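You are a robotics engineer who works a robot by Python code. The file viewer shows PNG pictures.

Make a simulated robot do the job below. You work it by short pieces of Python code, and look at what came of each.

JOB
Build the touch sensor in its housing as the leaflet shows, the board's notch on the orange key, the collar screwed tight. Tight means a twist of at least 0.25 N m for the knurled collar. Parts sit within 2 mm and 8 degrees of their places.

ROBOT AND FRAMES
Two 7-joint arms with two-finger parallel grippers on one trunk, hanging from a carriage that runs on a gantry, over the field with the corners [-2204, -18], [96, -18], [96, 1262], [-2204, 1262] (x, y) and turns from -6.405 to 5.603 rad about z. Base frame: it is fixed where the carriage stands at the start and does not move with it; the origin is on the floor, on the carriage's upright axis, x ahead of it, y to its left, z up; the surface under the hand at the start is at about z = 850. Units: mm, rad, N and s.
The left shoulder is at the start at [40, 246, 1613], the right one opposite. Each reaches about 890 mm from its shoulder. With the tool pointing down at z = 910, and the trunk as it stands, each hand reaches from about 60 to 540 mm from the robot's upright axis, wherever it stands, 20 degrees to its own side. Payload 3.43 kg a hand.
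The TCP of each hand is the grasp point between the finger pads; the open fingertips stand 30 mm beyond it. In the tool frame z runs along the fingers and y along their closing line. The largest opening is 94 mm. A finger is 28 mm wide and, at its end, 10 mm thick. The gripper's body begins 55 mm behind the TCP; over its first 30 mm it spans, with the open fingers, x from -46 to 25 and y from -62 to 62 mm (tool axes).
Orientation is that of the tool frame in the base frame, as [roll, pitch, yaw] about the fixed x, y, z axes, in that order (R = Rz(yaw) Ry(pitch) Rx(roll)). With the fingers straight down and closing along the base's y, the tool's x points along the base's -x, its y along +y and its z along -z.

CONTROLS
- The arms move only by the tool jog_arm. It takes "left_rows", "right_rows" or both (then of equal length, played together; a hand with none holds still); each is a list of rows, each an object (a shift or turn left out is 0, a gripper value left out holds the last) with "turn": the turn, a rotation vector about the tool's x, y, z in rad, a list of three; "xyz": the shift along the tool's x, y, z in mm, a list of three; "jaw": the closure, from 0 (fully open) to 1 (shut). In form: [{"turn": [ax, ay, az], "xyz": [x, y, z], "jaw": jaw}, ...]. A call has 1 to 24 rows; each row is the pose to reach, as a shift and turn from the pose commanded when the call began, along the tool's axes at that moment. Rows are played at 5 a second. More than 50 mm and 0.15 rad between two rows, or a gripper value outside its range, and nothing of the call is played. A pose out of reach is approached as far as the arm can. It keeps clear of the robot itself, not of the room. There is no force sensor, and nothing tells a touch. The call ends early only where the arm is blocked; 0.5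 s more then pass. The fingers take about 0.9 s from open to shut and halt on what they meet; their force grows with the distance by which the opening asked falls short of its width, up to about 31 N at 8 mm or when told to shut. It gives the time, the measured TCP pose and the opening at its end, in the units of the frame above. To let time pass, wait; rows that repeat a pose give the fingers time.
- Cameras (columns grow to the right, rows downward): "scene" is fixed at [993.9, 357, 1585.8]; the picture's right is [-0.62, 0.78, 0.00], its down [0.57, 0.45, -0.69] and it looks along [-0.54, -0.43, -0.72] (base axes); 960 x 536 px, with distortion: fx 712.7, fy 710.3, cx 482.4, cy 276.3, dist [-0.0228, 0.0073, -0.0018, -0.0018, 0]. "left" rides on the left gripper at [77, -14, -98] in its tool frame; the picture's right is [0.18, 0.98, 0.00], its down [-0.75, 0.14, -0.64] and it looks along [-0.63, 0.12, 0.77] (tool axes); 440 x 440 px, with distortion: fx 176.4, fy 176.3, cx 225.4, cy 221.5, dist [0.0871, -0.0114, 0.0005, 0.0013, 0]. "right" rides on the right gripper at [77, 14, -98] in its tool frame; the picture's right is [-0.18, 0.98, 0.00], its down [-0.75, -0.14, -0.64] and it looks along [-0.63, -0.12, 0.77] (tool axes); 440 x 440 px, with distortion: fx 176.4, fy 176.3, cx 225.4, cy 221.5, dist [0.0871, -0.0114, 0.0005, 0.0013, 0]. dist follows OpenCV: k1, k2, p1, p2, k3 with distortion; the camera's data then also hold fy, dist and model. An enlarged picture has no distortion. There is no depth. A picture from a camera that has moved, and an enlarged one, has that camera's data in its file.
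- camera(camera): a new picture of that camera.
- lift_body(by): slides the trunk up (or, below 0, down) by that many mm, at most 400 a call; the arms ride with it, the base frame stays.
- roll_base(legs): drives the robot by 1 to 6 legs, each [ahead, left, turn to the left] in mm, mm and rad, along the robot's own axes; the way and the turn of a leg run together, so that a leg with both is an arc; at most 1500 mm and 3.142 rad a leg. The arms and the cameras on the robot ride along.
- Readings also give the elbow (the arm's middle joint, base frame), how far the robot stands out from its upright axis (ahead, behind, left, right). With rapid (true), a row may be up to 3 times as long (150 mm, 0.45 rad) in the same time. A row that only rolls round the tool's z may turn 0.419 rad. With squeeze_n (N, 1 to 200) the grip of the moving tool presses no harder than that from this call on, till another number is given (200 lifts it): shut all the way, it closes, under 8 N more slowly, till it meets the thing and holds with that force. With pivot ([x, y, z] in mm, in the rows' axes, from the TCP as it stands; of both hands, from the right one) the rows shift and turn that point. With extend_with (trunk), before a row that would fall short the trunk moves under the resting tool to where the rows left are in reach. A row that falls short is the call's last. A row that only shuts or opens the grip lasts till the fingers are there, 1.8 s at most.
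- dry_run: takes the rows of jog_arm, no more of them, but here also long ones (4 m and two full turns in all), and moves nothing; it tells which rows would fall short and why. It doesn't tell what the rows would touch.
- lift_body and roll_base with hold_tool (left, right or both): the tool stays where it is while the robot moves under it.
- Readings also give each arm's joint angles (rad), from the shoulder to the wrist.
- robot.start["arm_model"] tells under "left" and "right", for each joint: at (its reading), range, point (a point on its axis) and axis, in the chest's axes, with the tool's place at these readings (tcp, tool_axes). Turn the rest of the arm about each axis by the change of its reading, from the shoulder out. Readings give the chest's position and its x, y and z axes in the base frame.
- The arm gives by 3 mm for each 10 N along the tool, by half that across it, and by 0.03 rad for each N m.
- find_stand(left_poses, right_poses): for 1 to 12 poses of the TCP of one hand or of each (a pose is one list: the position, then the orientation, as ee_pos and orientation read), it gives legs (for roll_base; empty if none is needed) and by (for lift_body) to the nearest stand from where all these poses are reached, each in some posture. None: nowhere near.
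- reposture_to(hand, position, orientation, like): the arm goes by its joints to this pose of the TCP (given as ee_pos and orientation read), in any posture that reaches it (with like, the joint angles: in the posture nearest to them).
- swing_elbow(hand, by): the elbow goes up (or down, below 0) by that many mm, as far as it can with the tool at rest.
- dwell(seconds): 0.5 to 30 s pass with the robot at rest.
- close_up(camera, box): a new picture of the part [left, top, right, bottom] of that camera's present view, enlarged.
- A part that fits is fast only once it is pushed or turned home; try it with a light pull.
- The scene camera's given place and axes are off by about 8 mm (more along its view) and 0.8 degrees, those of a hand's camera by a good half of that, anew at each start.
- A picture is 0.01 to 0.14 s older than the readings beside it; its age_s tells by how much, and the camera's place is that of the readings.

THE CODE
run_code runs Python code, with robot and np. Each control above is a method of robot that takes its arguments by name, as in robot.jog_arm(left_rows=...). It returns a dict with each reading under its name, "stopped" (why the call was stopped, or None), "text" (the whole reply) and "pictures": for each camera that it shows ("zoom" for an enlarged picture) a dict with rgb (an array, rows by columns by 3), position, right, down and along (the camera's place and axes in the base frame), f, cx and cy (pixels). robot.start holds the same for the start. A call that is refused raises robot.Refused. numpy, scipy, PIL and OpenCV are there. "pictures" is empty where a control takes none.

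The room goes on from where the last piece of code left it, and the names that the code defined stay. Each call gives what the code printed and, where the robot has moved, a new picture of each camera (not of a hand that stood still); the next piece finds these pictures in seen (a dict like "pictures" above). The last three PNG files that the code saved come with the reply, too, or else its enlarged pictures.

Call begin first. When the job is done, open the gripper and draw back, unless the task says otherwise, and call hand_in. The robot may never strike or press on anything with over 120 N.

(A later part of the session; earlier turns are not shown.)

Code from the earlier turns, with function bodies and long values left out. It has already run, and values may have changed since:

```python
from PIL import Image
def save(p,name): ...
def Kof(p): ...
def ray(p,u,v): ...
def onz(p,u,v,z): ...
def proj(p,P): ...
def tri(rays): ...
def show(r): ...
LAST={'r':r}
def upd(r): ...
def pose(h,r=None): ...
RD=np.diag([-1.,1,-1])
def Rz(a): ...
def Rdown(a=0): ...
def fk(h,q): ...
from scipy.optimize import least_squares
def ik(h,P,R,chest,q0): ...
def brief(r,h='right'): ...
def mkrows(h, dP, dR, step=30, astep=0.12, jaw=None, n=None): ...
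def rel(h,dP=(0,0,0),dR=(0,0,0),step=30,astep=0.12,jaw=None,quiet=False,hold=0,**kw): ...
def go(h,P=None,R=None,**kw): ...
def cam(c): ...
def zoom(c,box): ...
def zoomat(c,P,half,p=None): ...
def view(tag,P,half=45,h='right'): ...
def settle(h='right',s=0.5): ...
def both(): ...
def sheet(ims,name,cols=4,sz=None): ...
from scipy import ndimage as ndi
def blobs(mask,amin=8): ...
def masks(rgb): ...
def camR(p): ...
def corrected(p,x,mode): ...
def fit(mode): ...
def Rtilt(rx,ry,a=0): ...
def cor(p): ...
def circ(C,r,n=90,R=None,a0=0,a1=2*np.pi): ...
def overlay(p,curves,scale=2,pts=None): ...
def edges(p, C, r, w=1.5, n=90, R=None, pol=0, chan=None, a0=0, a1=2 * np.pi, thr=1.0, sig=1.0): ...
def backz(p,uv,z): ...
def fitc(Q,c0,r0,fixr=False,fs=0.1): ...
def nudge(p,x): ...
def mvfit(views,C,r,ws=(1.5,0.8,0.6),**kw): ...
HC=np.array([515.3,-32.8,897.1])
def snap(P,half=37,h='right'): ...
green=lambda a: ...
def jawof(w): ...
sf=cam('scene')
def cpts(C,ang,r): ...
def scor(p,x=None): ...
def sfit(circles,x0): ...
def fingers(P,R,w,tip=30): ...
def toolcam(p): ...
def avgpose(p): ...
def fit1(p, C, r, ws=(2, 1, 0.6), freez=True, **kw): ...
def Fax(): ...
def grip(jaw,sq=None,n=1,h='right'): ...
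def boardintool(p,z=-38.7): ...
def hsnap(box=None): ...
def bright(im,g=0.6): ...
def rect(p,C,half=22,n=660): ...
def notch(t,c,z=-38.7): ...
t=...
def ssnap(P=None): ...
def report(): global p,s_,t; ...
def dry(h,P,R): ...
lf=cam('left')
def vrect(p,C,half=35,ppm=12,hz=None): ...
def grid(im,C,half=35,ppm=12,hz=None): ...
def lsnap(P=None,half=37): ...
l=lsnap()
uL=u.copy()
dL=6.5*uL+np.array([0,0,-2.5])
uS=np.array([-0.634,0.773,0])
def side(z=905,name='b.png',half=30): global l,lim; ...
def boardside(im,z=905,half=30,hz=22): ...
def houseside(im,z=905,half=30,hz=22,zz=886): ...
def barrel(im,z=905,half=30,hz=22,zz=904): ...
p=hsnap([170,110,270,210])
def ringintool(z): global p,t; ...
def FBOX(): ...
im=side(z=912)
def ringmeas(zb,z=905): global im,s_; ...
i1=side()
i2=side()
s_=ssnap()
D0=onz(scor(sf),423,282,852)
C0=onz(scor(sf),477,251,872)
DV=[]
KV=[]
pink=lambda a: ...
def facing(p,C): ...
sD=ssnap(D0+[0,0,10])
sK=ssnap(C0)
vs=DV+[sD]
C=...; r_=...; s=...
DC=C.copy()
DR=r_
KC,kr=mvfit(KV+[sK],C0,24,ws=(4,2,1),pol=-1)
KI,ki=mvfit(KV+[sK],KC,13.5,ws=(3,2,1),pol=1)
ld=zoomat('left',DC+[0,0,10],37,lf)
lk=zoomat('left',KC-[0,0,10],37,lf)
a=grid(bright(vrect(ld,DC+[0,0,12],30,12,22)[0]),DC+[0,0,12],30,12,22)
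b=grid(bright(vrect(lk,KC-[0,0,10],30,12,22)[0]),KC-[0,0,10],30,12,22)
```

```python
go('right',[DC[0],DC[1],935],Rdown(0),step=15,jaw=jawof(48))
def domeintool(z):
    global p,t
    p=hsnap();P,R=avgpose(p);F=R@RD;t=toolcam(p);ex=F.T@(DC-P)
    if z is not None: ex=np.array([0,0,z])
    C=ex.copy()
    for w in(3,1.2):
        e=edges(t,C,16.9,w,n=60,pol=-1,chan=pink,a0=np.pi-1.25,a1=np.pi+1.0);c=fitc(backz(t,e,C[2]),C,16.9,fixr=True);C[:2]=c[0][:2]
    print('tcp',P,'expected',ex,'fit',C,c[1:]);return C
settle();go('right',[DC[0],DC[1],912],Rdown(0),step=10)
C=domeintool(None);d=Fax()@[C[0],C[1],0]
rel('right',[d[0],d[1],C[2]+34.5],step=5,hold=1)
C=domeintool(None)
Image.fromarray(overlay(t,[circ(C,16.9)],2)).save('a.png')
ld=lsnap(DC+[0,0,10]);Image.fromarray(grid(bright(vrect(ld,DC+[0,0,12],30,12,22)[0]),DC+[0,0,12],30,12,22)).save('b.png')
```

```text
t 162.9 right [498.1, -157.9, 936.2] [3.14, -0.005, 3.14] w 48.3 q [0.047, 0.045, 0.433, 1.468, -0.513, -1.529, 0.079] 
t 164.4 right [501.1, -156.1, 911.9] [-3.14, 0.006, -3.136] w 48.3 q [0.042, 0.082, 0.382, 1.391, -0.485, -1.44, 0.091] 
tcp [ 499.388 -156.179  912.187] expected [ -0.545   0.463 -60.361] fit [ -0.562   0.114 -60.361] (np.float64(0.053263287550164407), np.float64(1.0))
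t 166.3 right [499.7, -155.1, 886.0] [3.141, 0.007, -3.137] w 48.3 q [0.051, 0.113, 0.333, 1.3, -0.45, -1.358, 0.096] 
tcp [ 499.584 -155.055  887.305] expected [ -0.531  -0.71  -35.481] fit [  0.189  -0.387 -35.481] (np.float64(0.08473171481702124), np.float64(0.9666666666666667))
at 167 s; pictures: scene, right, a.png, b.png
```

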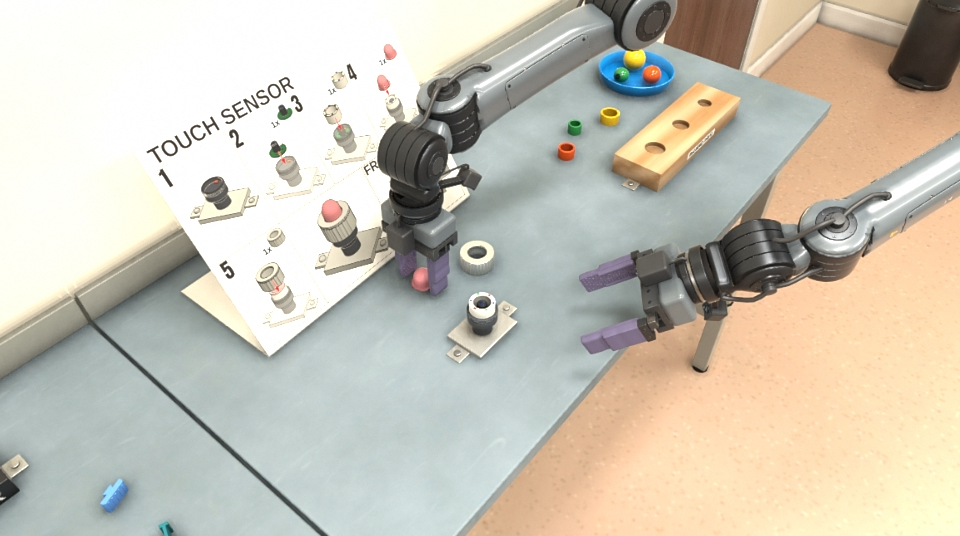

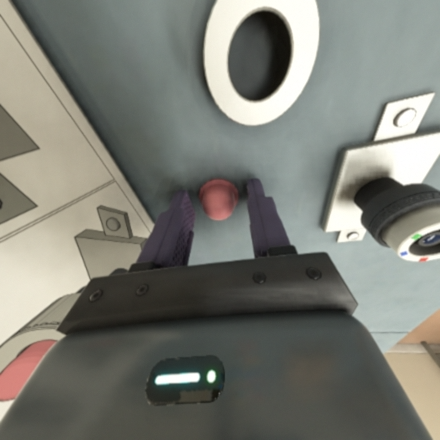

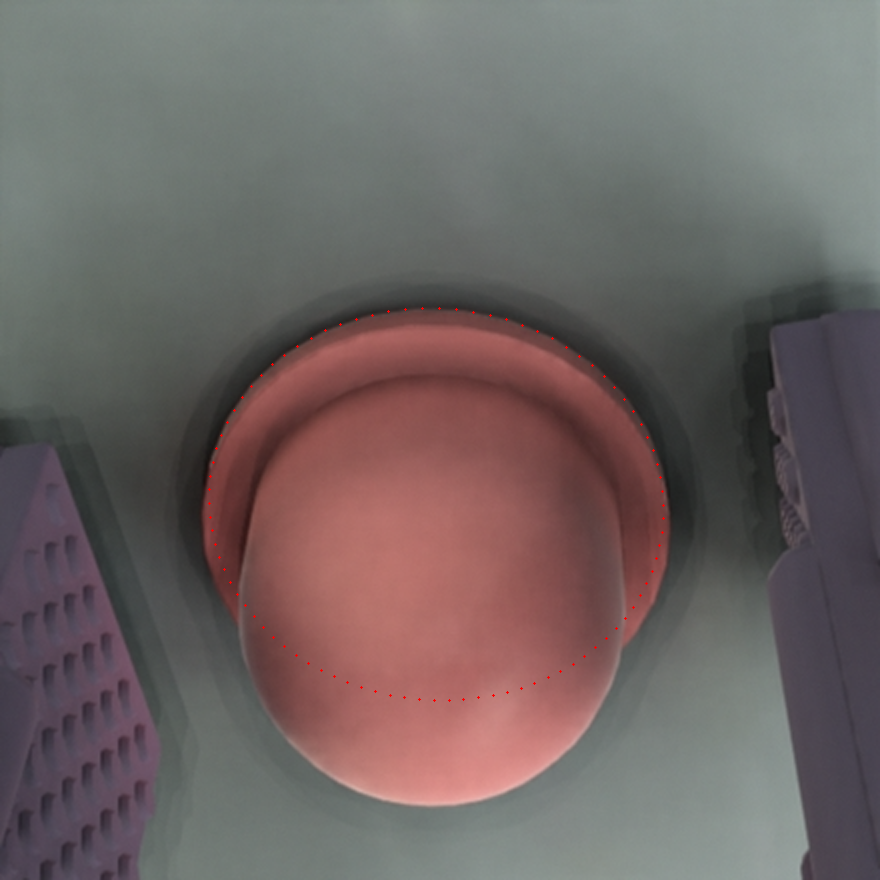

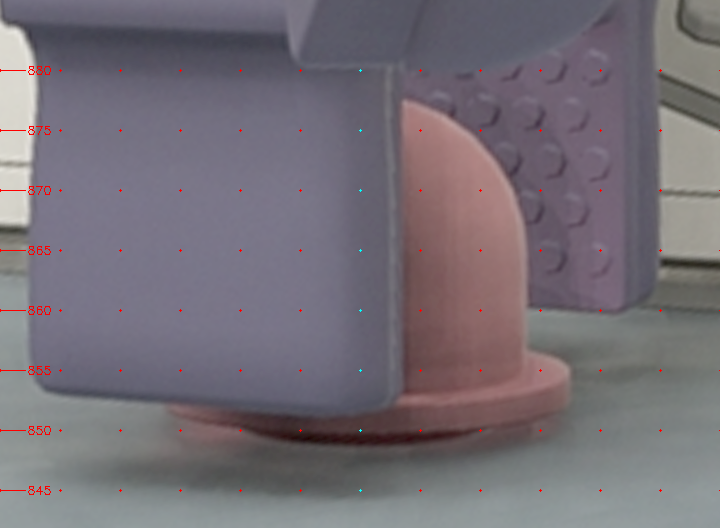

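```python
grip(1,7,5);settle();brief(LAST['r'])
C=domeintool(-35)
rel('right',[0,0,20],step=6);C=domeintool(-35);print(LAST['r']['right_width'])
ld=lsnap(DC+[0,0,25]);i1=grid(bright(vrect(ld,DC+[0,0,27],30,12,22)[0]),DC+[0,0,27],30,12,22)
if LAST['r']['right_width']>20:
    go('right',[DC[0],DC[1]+15,975],step=15)
    go('right',[HC[0],HC[1],975],Rdown(np.radians(40)),step=15,astep=0.08)
    settle();go('right',[HC[0],HC[1],957],Rdown(np.radians(40)),step=5)
    C=domeintool(-35)
    i2=grid(bright(side(z=920)),[0,0,920],30,12,22);sheet([i1,i2],'b.png',2)
    s_=ssnap(HC+[0,0,20]);Image.fromarray(overlay(s_,[circ([HC[0],HC[1],909.8],17)],2)[250:950,650:1350]).save('a.png')
```

```text
t 169.8 right [499.7, -155.2, 886.1] [-3.14, 0.008, -3.138] w 26.1 q [0.049, 0.113, 0.333, 1.3, -0.45, -1.358, 0.096] 
t 170.3 right [499.7, -155.2, 886.1] [-3.14, 0.008, -3.138] w 26.1 q [0.049, 0.113, 0.333, 1.3, -0.45, -1.358, 0.096] 
tcp [ 499.468 -155.013  887.093] expected [  0   0 -35] fit [  0   0 -35] (np.float64(0.06788866816977368), np.float64(0.8148148148148148))
t 172.1 right [498.3, -155.3, 906.0] [-3.14, 0.008, -3.138] w 26.1 q [0.04, 0.087, 0.372, 1.375, -0.478, -1.422, 0.093] 
tcp [ 497.936 -155.817  906.584] expected [  0   0 -35] fit [  0   0 -35] (np.float64(0.05322127207285732), np.float64(0.9259259259259259))
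26.1
t 174.0 right [500.8, -141.4, 976.9] [-3.14, 0.008, -3.138] w 26.1 q [0.047, -0.021, 0.454, 1.607, -0.525, -1.646, 0.068] 
t 176.3 right [515.4, -31.6, 973.4] [3.14, 0.0, -2.445] w 26.1 q [0.052, -0.045, 0.227, 1.588, -0.744, -1.651, -0.18] 
t 177.8 right [515.1, -35.3, 956.7] [3.139, 0.001, -2.445] w 26.1 q [0.052, -0.005, 0.194, 1.536, -0.728, -1.592, -0.162] 
tcp [515.284 -34.42  957.122] expected [  0   0 -35] fit [  0   0 -35] (np.float64(0.10398117562020559), np.float64(0.8113207547169812))
at 178 s; pictures: scene, right, b.png, a.png
```

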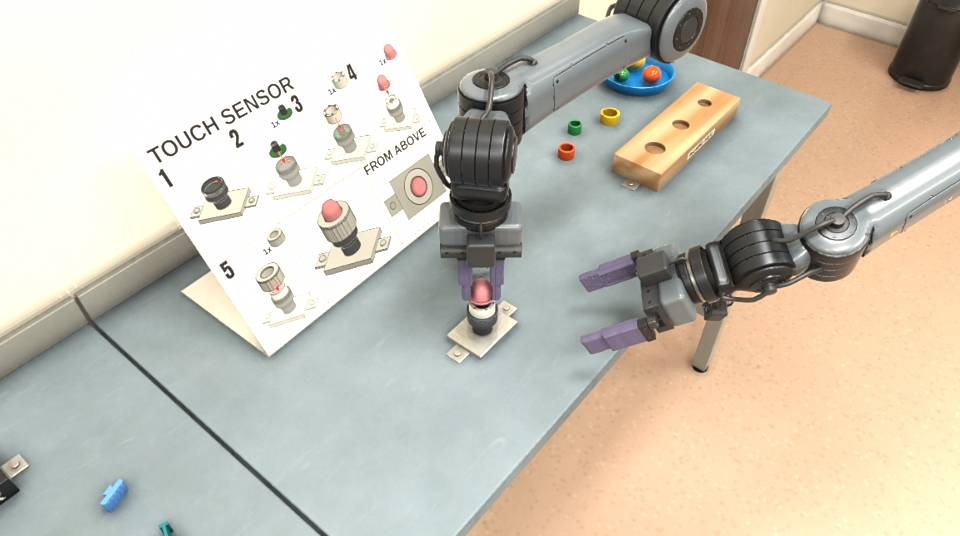

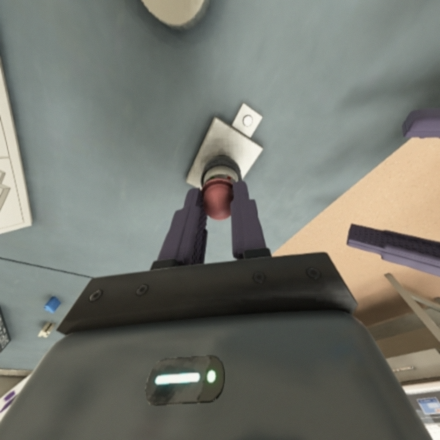

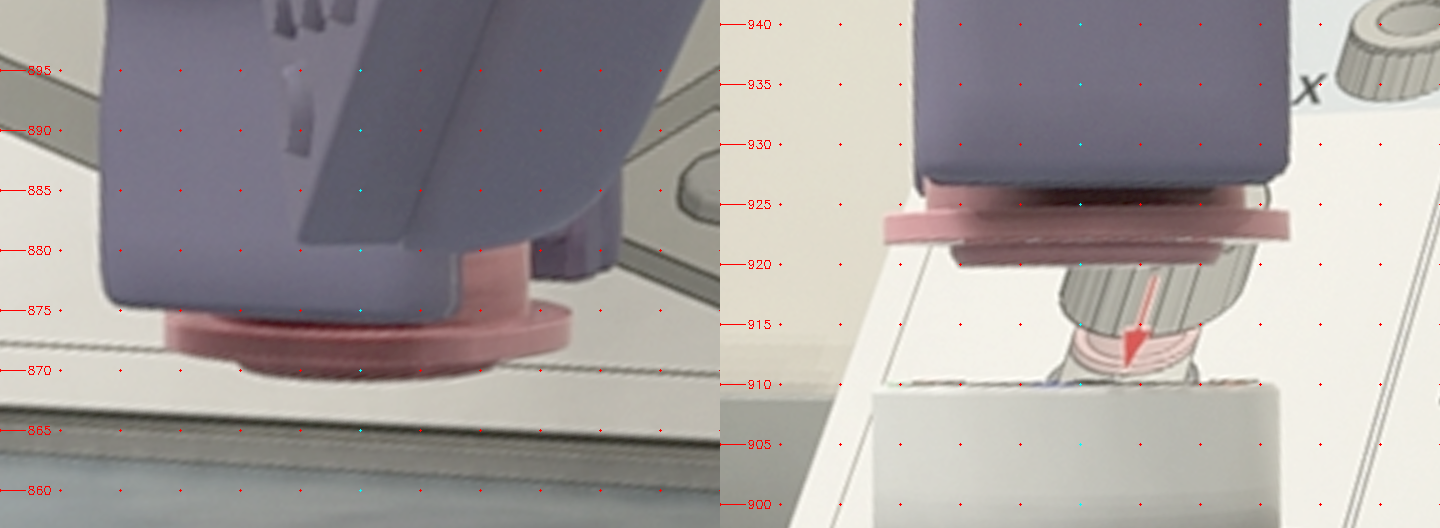

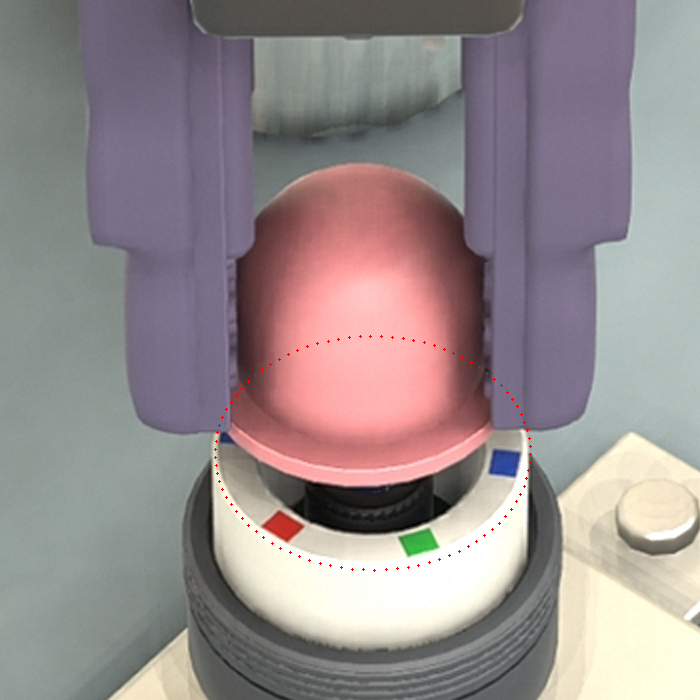

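```python
def domemeas(zf):
    global s_,im
    settle();im=side(z=912);s_=ssnap(HC+[0,0,20])
    m=pink(im.astype(np.float32))>14;l_,n=ndi.label(ndi.binary_opening(m,iterations=2));k=np.argmax([(l_==i).sum() for i in range(1,n+1)])+1;ys,xs=np.nonzero(l_==k)
    print('left: u',round((xs.min()+xs.max()+1)/24-30,2),'w',round((xs.max()-xs.min()+1)/12,2),'(ring at -0.2)')
    C=np.array([HC[0],HC[1],zf])
    for w in (3,1.2):
        e=edges(s_,C,16.9,w,n=60,pol=-1,chan=pink,a0=-0.2,a1=1.55,thr=1);c=fitc(backz(s_,e,zf),C,16.9,fixr=True);C[:2]=c[0][:2]
    dd=C[:2]-HC[:2];print('scene: uS',round(dd@uS[:2],2),'along',round(dd@[0.773,0.634],2),c[1:],'(ring at -0.2)')
    Image.fromarray(overlay(s_,[circ([HC[0],HC[1],909.8],17),circ(C,17)],2)[250:950,650:1350]).save('a.png')
rel('right',1.0*uS-0.8*uL+[0,0,-8.7],step=1.5,hold=2)
domemeas(913.3)
```

```text
t 180.1 right [515.3, -33.7, 947.9] [3.139, 0.001, -2.445] w 26.1 q [0.049, 0.01, 0.171, 1.515, -0.717, -1.566, -0.152] 
left: u 0.17 w 34.17 (ring at -0.2)
scene: uS 0.44 along -1.04 (np.float64(0.04451564628564242), np.float64(0.9444444444444444)) (ring at -0.2)
at 181 s; pictures: scene, right, b.png, a.png
```

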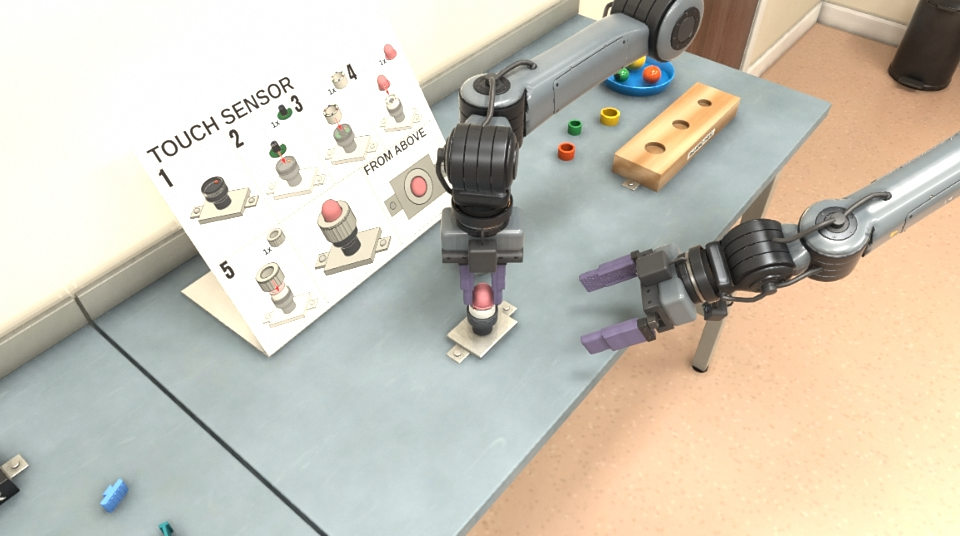

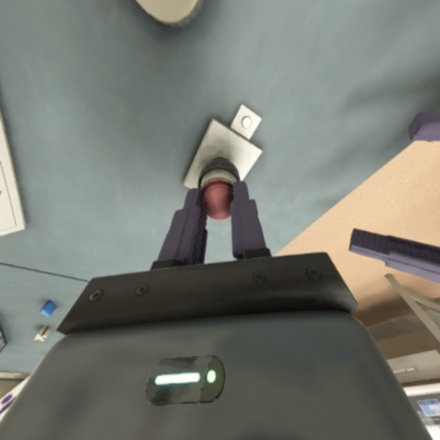

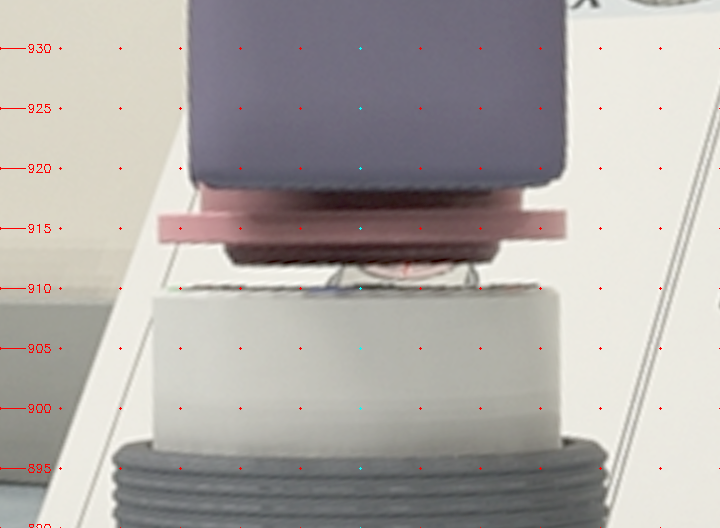

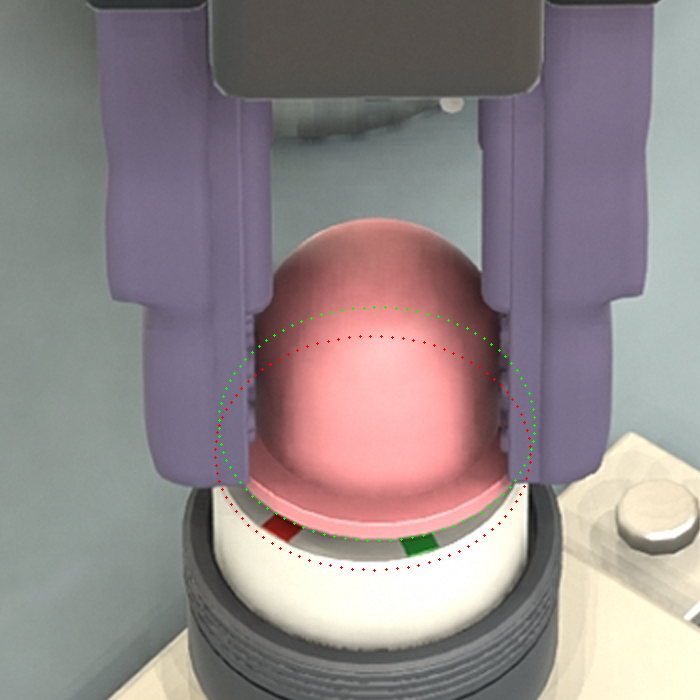

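```python
rel('right',-0.45*uS-0.25*uL+[0,0,-1.8],step=0.5,hold=2)
domemeas(912.2);i1=im
rel('right',[0,0,-2.4],step=0.5,hold=2)
domemeas(909.8)
sheet([grid(bright(i),[0,0,912],30,12,22) for i in(i1,im)],'b.png',2)
```

```text
t 181.9 right [516.5, -32.5, 946.3] [3.139, 0.001, -2.445] w 26.1 q [0.052, 0.016, 0.168, 1.506, -0.714, -1.559, -0.152] 
left: u 0.04 w 34.08 (ring at -0.2)
scene: uS -0.41 along -0.02 (np.float64(0.048082100178916676), np.float64(0.8166666666666667)) (ring at -0.2)
t 183.9 right [515.3, -32.2, 944.4] [3.139, 0.003, -2.445] w 26.1 q [0.052, 0.019, 0.162, 1.499, -0.71, -1.552, -0.15] 
left: u -0.54 w 34.08 (ring at -0.2)
scene: uS -0.29 along -0.33 (np.float64(0.02540371870104252), np.float64(1.0)) (ring at -0.2)
at 184 s; pictures: scene, right, a.png, b.png
```

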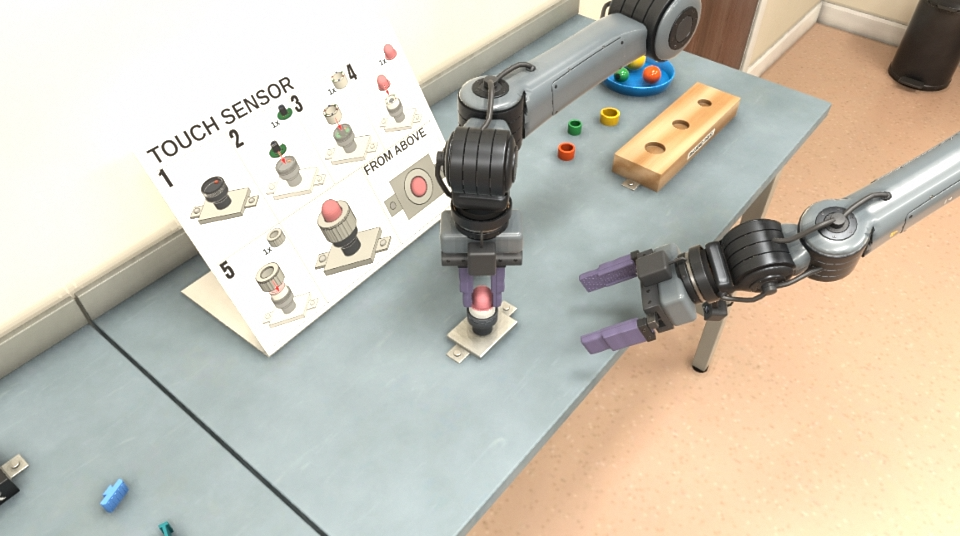

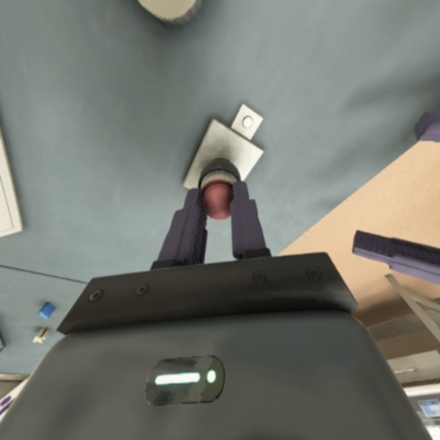

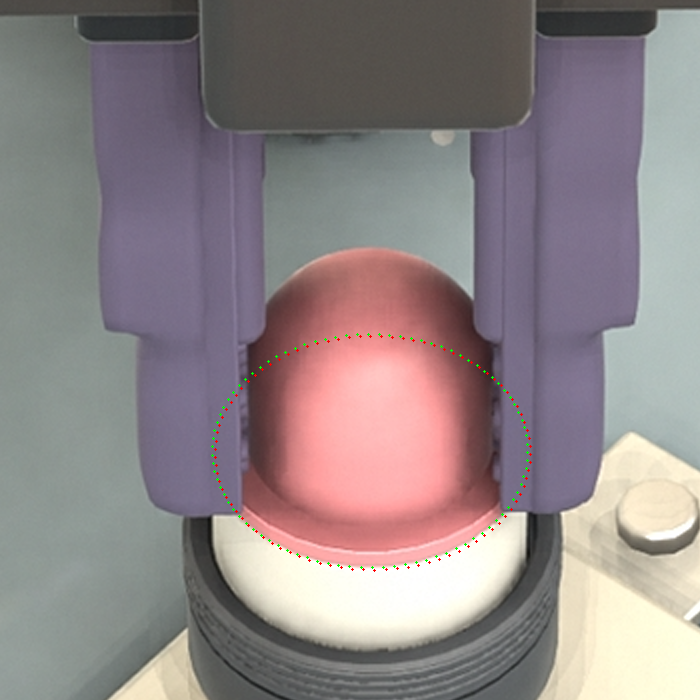

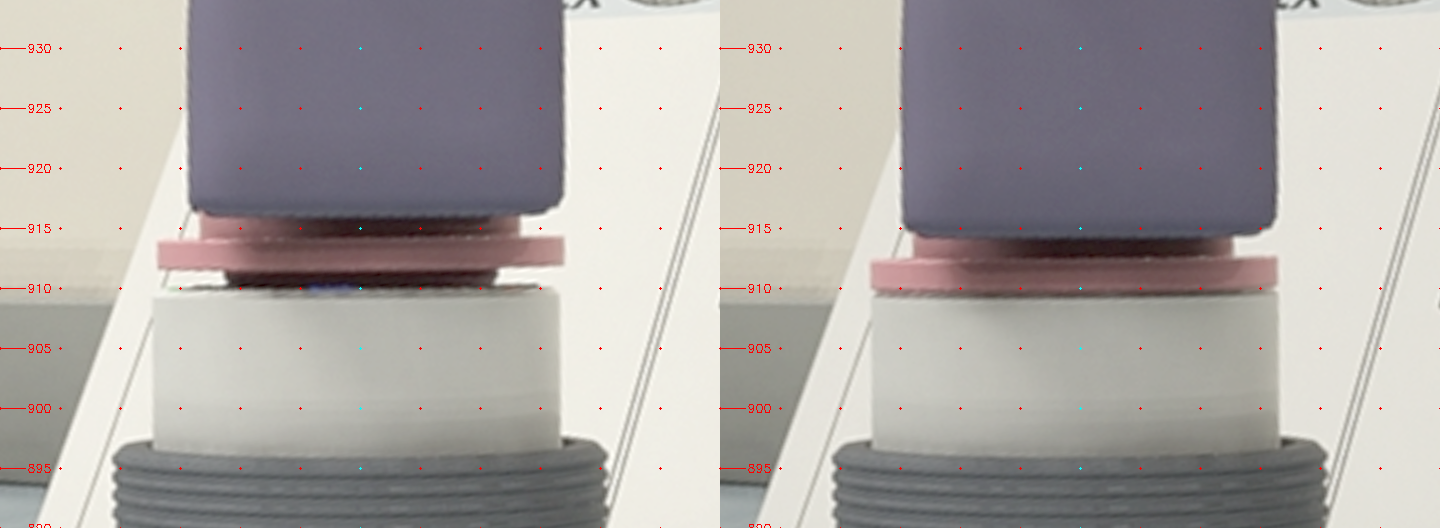

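```python
rel('right',0.1*uS+0.3*uL+[0,0,-0.4],step=0.3,hold=2)
grip(jawof(50),n=4)
rel('right',[0,0,45],step=8)
domemeas(909.8)
Image.fromarray(grid(bright(side(z=920)),[0,0,920],30,12,22)).save('b.png')
```

```text
t 185.3 right [515.4, -32.2, 944.4] [3.137, 0.003, -2.445] w 26.1 q [0.054, 0.019, 0.164, 1.499, -0.712, -1.552, -0.15] 
t 186.7 right [516.2, -32.9, 943.5] [-3.136, -0.002, -2.444] w 50.1 q [0.049, 0.03, 0.148, 1.501, -0.705, -1.543, -0.141] 
t 188.4 right [514.8, -32.8, 988.6] [-3.136, 0.0, -2.444] w 50.1 q [0.072, -0.079, 0.279, 1.614, -0.857, -1.7, -0.119] 
left: u -0.67 w 34.0 (ring at -0.2)
scene: uS -0.5 along -0.24 (np.float64(0.03206370455963281), np.float64(1.0)) (ring at -0.2)
at 189 s; pictures: scene, right, a.png, b.png
```

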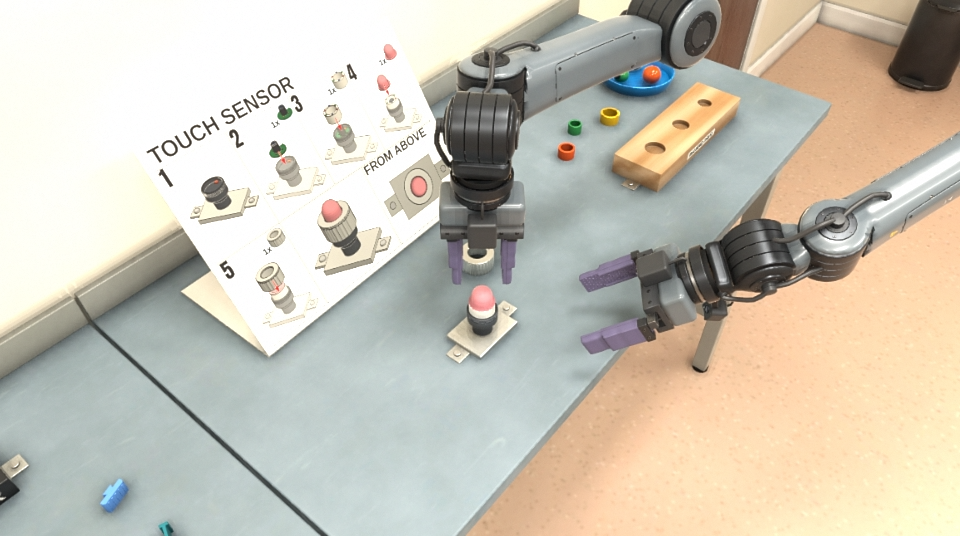

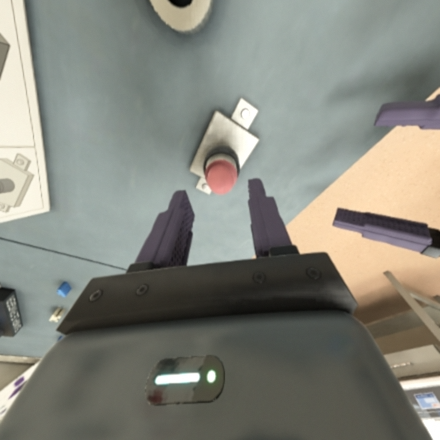

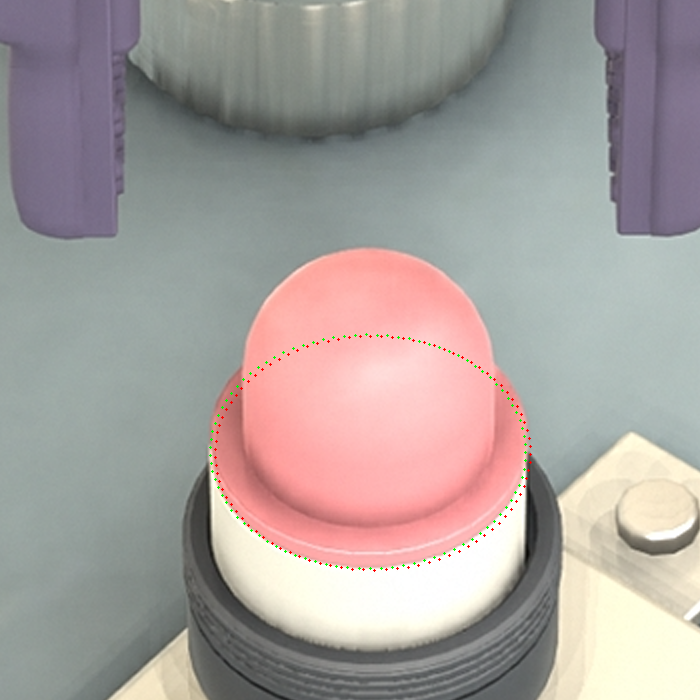

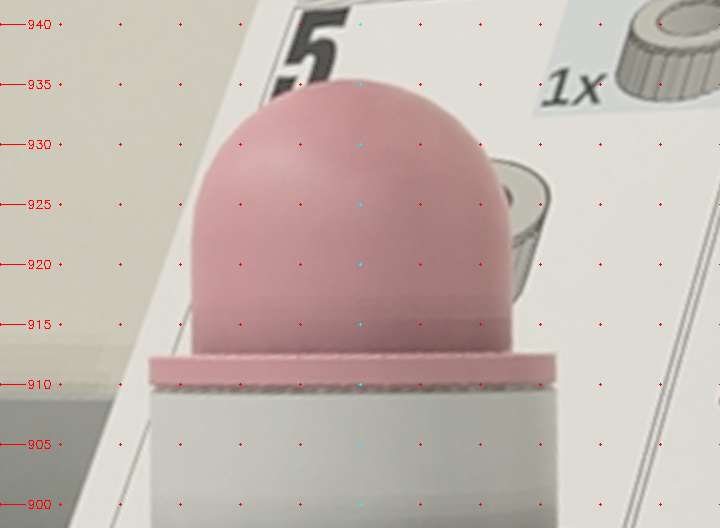

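```python
KC=np.array([419.4,-121.1,875.0])
go('right',[KC[0],KC[1],985],Rdown(0),step=20,jaw=jawof(72))
settle();go('right',[KC[0],KC[1],925],Rdown(0),step=12)
def KBOX(): return [170,145,270,245]
def collarintool(z):
    global p,t
    p=hsnap(KBOX());P,R=avgpose(p);F=R@RD;t=toolcam(p);ex=F.T@(KC-P)
    if z is not None: ex=np.array([0,0,z],float)
    C=ex.copy()
    for w in(2.5,1.0):
        e=edges(t,C,14,w,n=90,pol=1);c=fitc(backz(t,e,C[2]),C,14);C[:2]=c[0][:2]
    print('tcp',P,'expected',ex,'fit',C,c[0][2],c[1:]);return C
C=collarintool(None);d=Fax()@[C[0],C[1],0]
rel('right',[d[0],d[1],C[2]+12],step=6,hold=1)
C=collarintool(None)
Image.fromarray(overlay(t,[circ(C,14),circ(C,25)],2)).save('a.png')
```

```text
t 190.7 right [420.6, -121.8, 986.9] [3.139, -0.002, -3.138] w 72.1 q [-0.133, -0.171, 0.552, 1.869, -0.658, -1.695, 0.08] 
t 192.7 right [421.1, -119.7, 923.0] [-3.141, -0.005, 3.138] w 72.1 q [-0.18, -0.031, 0.421, 1.682, -0.599, -1.497, 0.18] 
tcp [ 419.785 -120.094  924.214] expected [ -0.136  -1.007 -49.215] fit [ -0.138  -0.382 -49.215] 13.952627359741271 (np.float64(0.029285393325898745), np.float64(1.0))
t 195.3 right [419.3, -121.9, 887.6] [3.141, -0.005, 3.138] w 72.1 q [-0.185, 0.044, 0.34, 1.56, -0.538, -1.377, 0.204] 
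tcp [ 418.815 -121.243  887.706] expected [  0.649   0.147 -12.702] fit [  1.387   0.146 -12.702] 14.10331328186422 (np.float64(0.021650105853744606), np.float64(1.0))
at 196 s; pictures: scene, right, a.png
```

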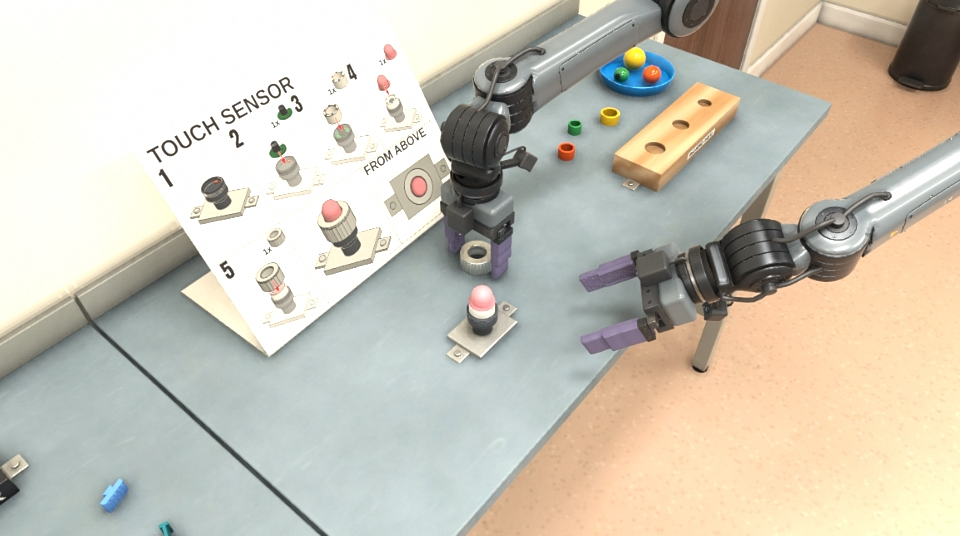

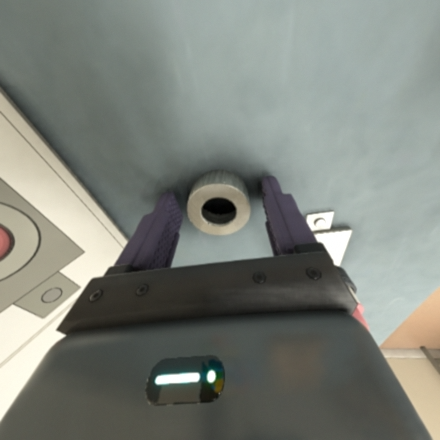

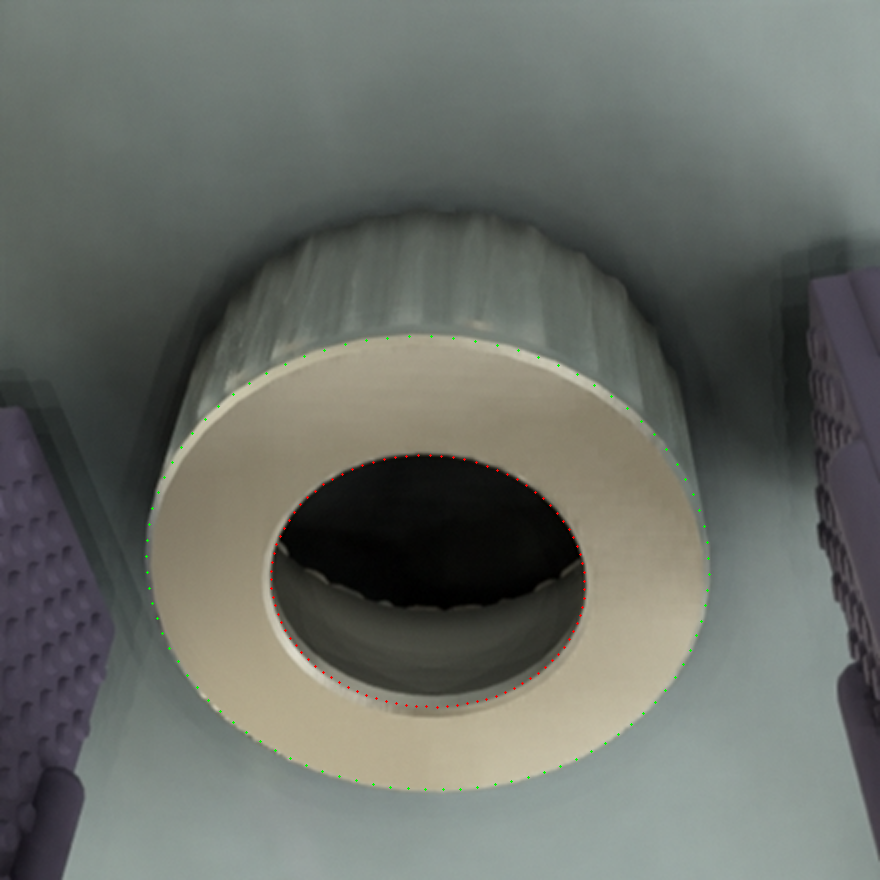

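```python
rel('right',Fax()@[0.7,0,0],hold=1)
grip(1,20,3);C=collarintool(-12)
rel('right',[0,0,25],step=8);C=collarintool(-12);print(LAST['r']['right_width'])
go('right',[KC[0]+10,KC[1]+5,988],step=15)
go('right',[HC[0],HC[1],988],Rdown(np.radians(40)),step=15,astep=0.08)
settle();go('right',[HC[0],HC[1],968],Rdown(np.radians(40)),step=5)
C=collarintool(-12)
def side(z=905,name='b.png',half=30):
    global l,lim
    l=lsnap([HC[0],HC[1],z]);C=np.array([HC[0],HC[1],z]);lim,_=vrect(l,C,half,12,22);Image.fromarray(grid(bright(lim),C,half,12,22)).save(name);return lim
im=side(z=925)
s_=ssnap(HC+[0,0,30]);Image.fromarray(overlay(s_,[circ([HC[0],HC[1],909.8],17)],2)[200:950,600:1400]).save('a.png')
```

```text
t 196.3 right [421.1, -121.1, 887.1] [3.141, -0.005, 3.138] w 72.1 q [-0.182, 0.044, 0.339, 1.557, -0.538, -1.377, 0.204] 
t 198.2 right [419.8, -120.7, 886.4] [3.141, -0.005, 3.138] w 49.5 q [-0.183, 0.044, 0.337, 1.559, -0.536, -1.377, 0.206] 
tcp [ 419.553 -120.564  886.612] expected [  0.   0. -12.] fit [ -0.633   0.437 -12.   ] 14.02807736525046 (np.float64(0.028614346488065934), np.float64(0.9852941176470589))
t 199.8 right [419.5, -120.6, 911.2] [3.141, -0.005, 3.138] w 49.5 q [-0.183, -0.005, 0.396, 1.641, -0.578, -1.456, 0.187] 
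tcp [ 419.418 -120.864  911.346] expected [  0.   0. -12.] fit [ -0.359   0.802 -12.   ] 14.4042929675235 (np.float64(0.09419914037748889), np.float64(0.7391304347826086))
49.5
t 202.0 right [430.1, -117.4, 989.6] [3.141, -0.005, 3.138] w 49.5 q [-0.119, -0.155, 0.518, 1.855, -0.627, -1.705, 0.091] 
t 204.2 right [515.4, -31.6, 988.5] [3.141, 0.0, -2.445] w 49.5 q [0.066, -0.079, 0.269, 1.62, -0.803, -1.702, -0.162] 
t 206.0 right [515.3, -32.7, 967.1] [3.141, 0.0, -2.437] w 49.5 q [0.059, -0.03, 0.223, 1.56, -0.789, -1.63, -0.138] 
tcp [515.031 -32.888 968.328] expected [  0.   0. -12.] fit [ -0.157   0.303 -12.   ] 14.701567991417294 (np.float64(0.0337326596262848), np.float64(0.8666666666666667))
at 207 s; pictures: scene, right, b.png, a.png
```

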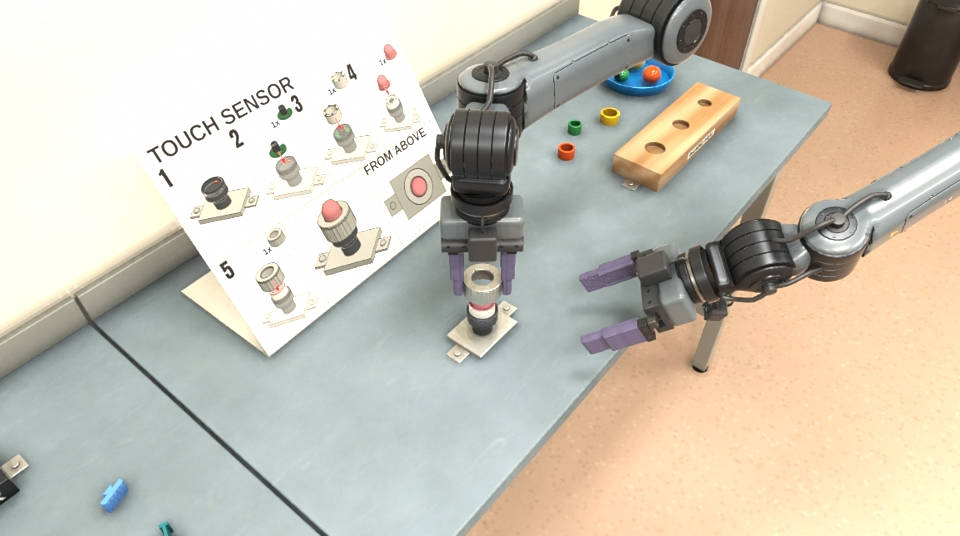

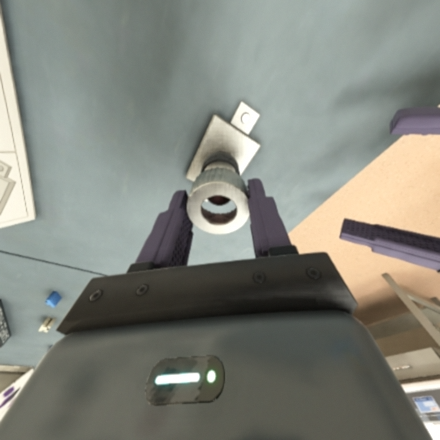

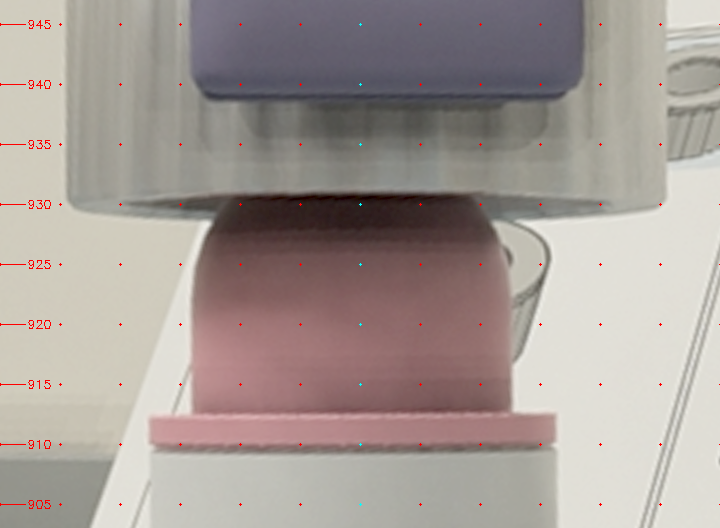

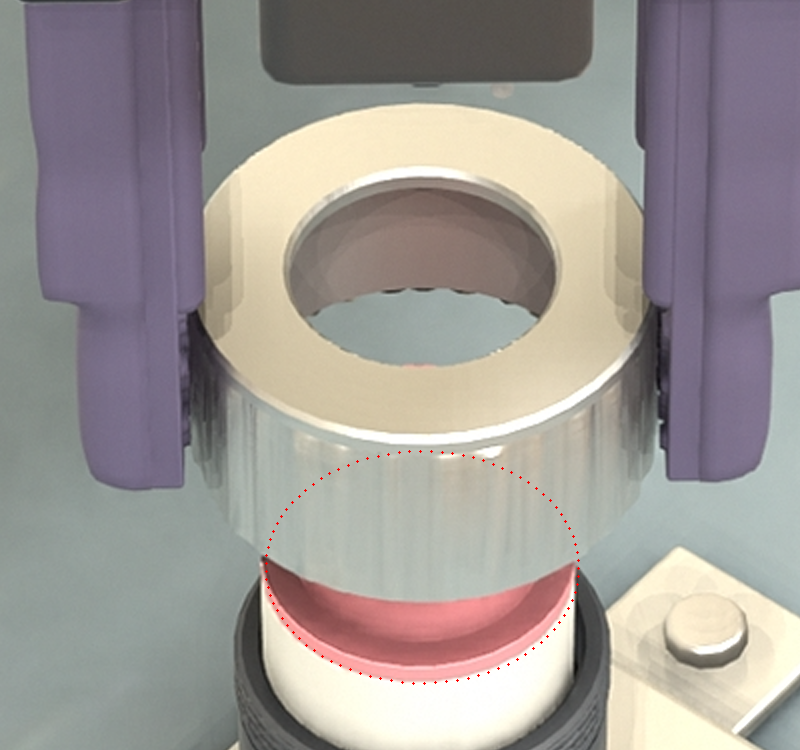

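```python
def collarmeas(zb):
    global s_,im
    settle();im=side(z=905)
    a=im.astype(float).mean(2);row=a[int((927-zb-4)*12):int((927-zb-1.5)*12)].mean(0);d=np.abs(np.gradient(row))
    L=np.argmax(d[30:90])+30;Rr=np.argmax(d[630:690])+630;print('left: u',round((L+Rr+1)/24-30,2),'w',round((Rr-L)/12,2))
    s_=ssnap(HC+[0,0,20]);C=np.array([HC[0],HC[1],zb+25.3])
    for w in (2.5,1.0):
        e=np.vstack([edges(s_,C,24.8,w,n=50,pol=-1,a0=a0,a1=a0+2.0,thr=2) for a0 in(-0.3,2.85)]);c=fitc(backz(s_,e,C[2]),C,24.8);C[:2]=c[0][:2]
    dd=C[:2]-HC[:2];print('scene: uS',round(dd@uS[:2],2),'along',round(dd@[0.773,0.634],2),'r',c[0][2].round(2),c[1:])
    Image.fromarray(overlay(s_,[circ(C,c[0][2])],2)[200:1000,600:1400]).save('a.png')
rel('right',-0.2*uS-0.8*uL+[0,0,-23],step=3,hold=2)
collarmeas(906.8)
```

```text
t 208.6 right [516.6, -33.6, 943.0] [3.141, -0.002, -2.437] w 49.5 q [0.061, 0.028, 0.162, 1.485, -0.757, -1.546, -0.112] 
left: u 0.0 w 49.75
scene: uS -1.22 along 0.1 r 24.88 (np.float64(0.056216587518946426), np.float64(0.9393939393939394))
at 209 s; pictures: scene, right, b.png, a.png
```

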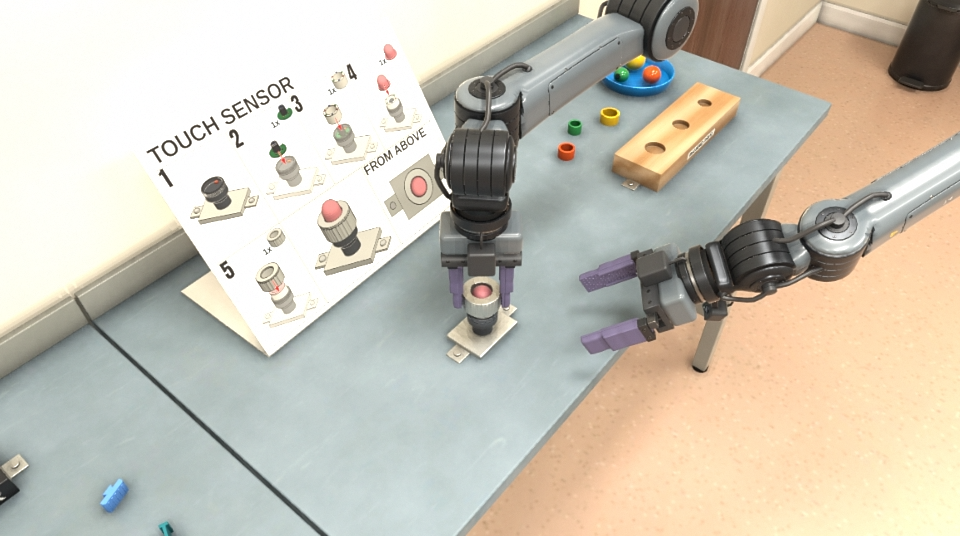

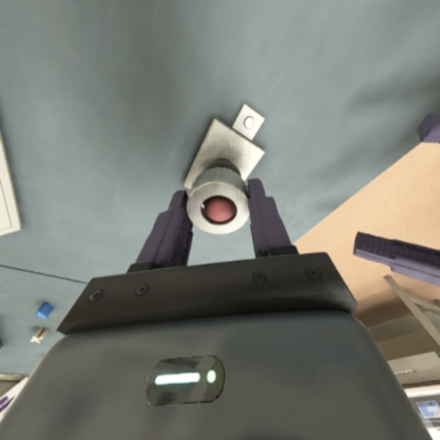

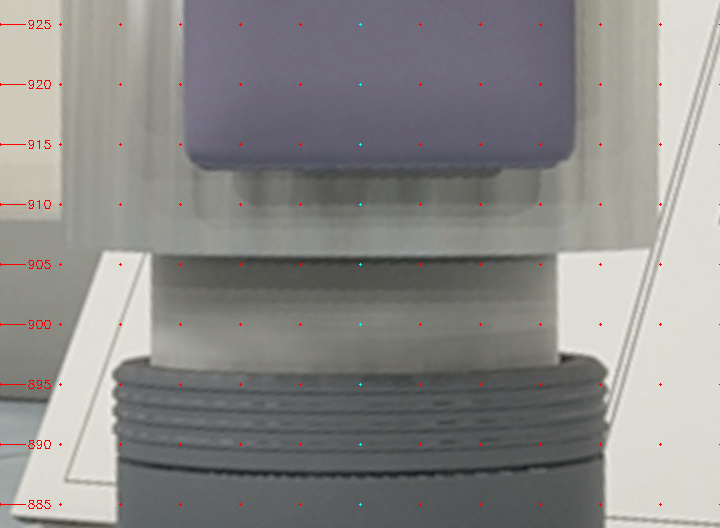

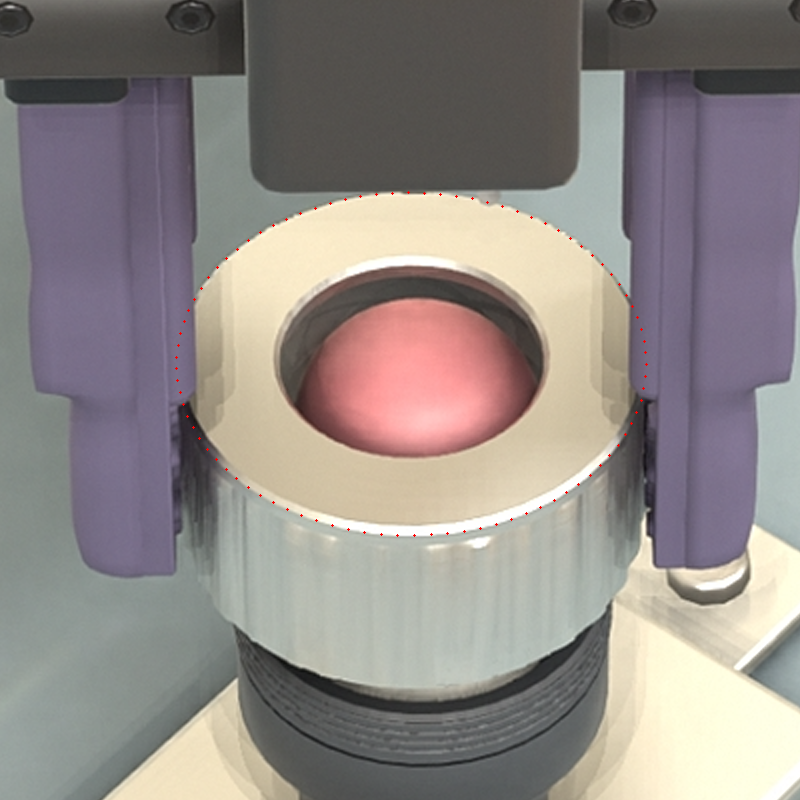

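```python
rel('right',0.75*uS-0.1*uL+[0,0,-2],step=0.7,hold=1)
collarmeas(904.2)
rel('right',[0,0,-6],step=0.8,hold=2)
collarmeas(898.2)
```

```text
t 210.4 right [516.7, -31.2, 942.9] [3.141, 0.0, -2.437] w 49.5 q [0.061, 0.03, 0.155, 1.484, -0.754, -1.541, -0.108] 
left: u 0.38 w 50.5
scene: uS -0.12 along -0.52 r 24.93 (np.float64(0.05147132291480716), np.float64(0.9090909090909091))
t 213.0 right [516.1, -33.2, 935.5] [3.141, 0.0, -2.437] w 49.5 q [0.059, 0.044, 0.14, 1.466, -0.744, -1.518, -0.103] 
left: u 0.5 w 50.08
scene: uS 0.41 along -0.89 r 24.88 (np.float64(0.04671502340816858), np.float64(0.8571428571428571))
at 214 s; pictures: scene, right, b.png, a.png
```

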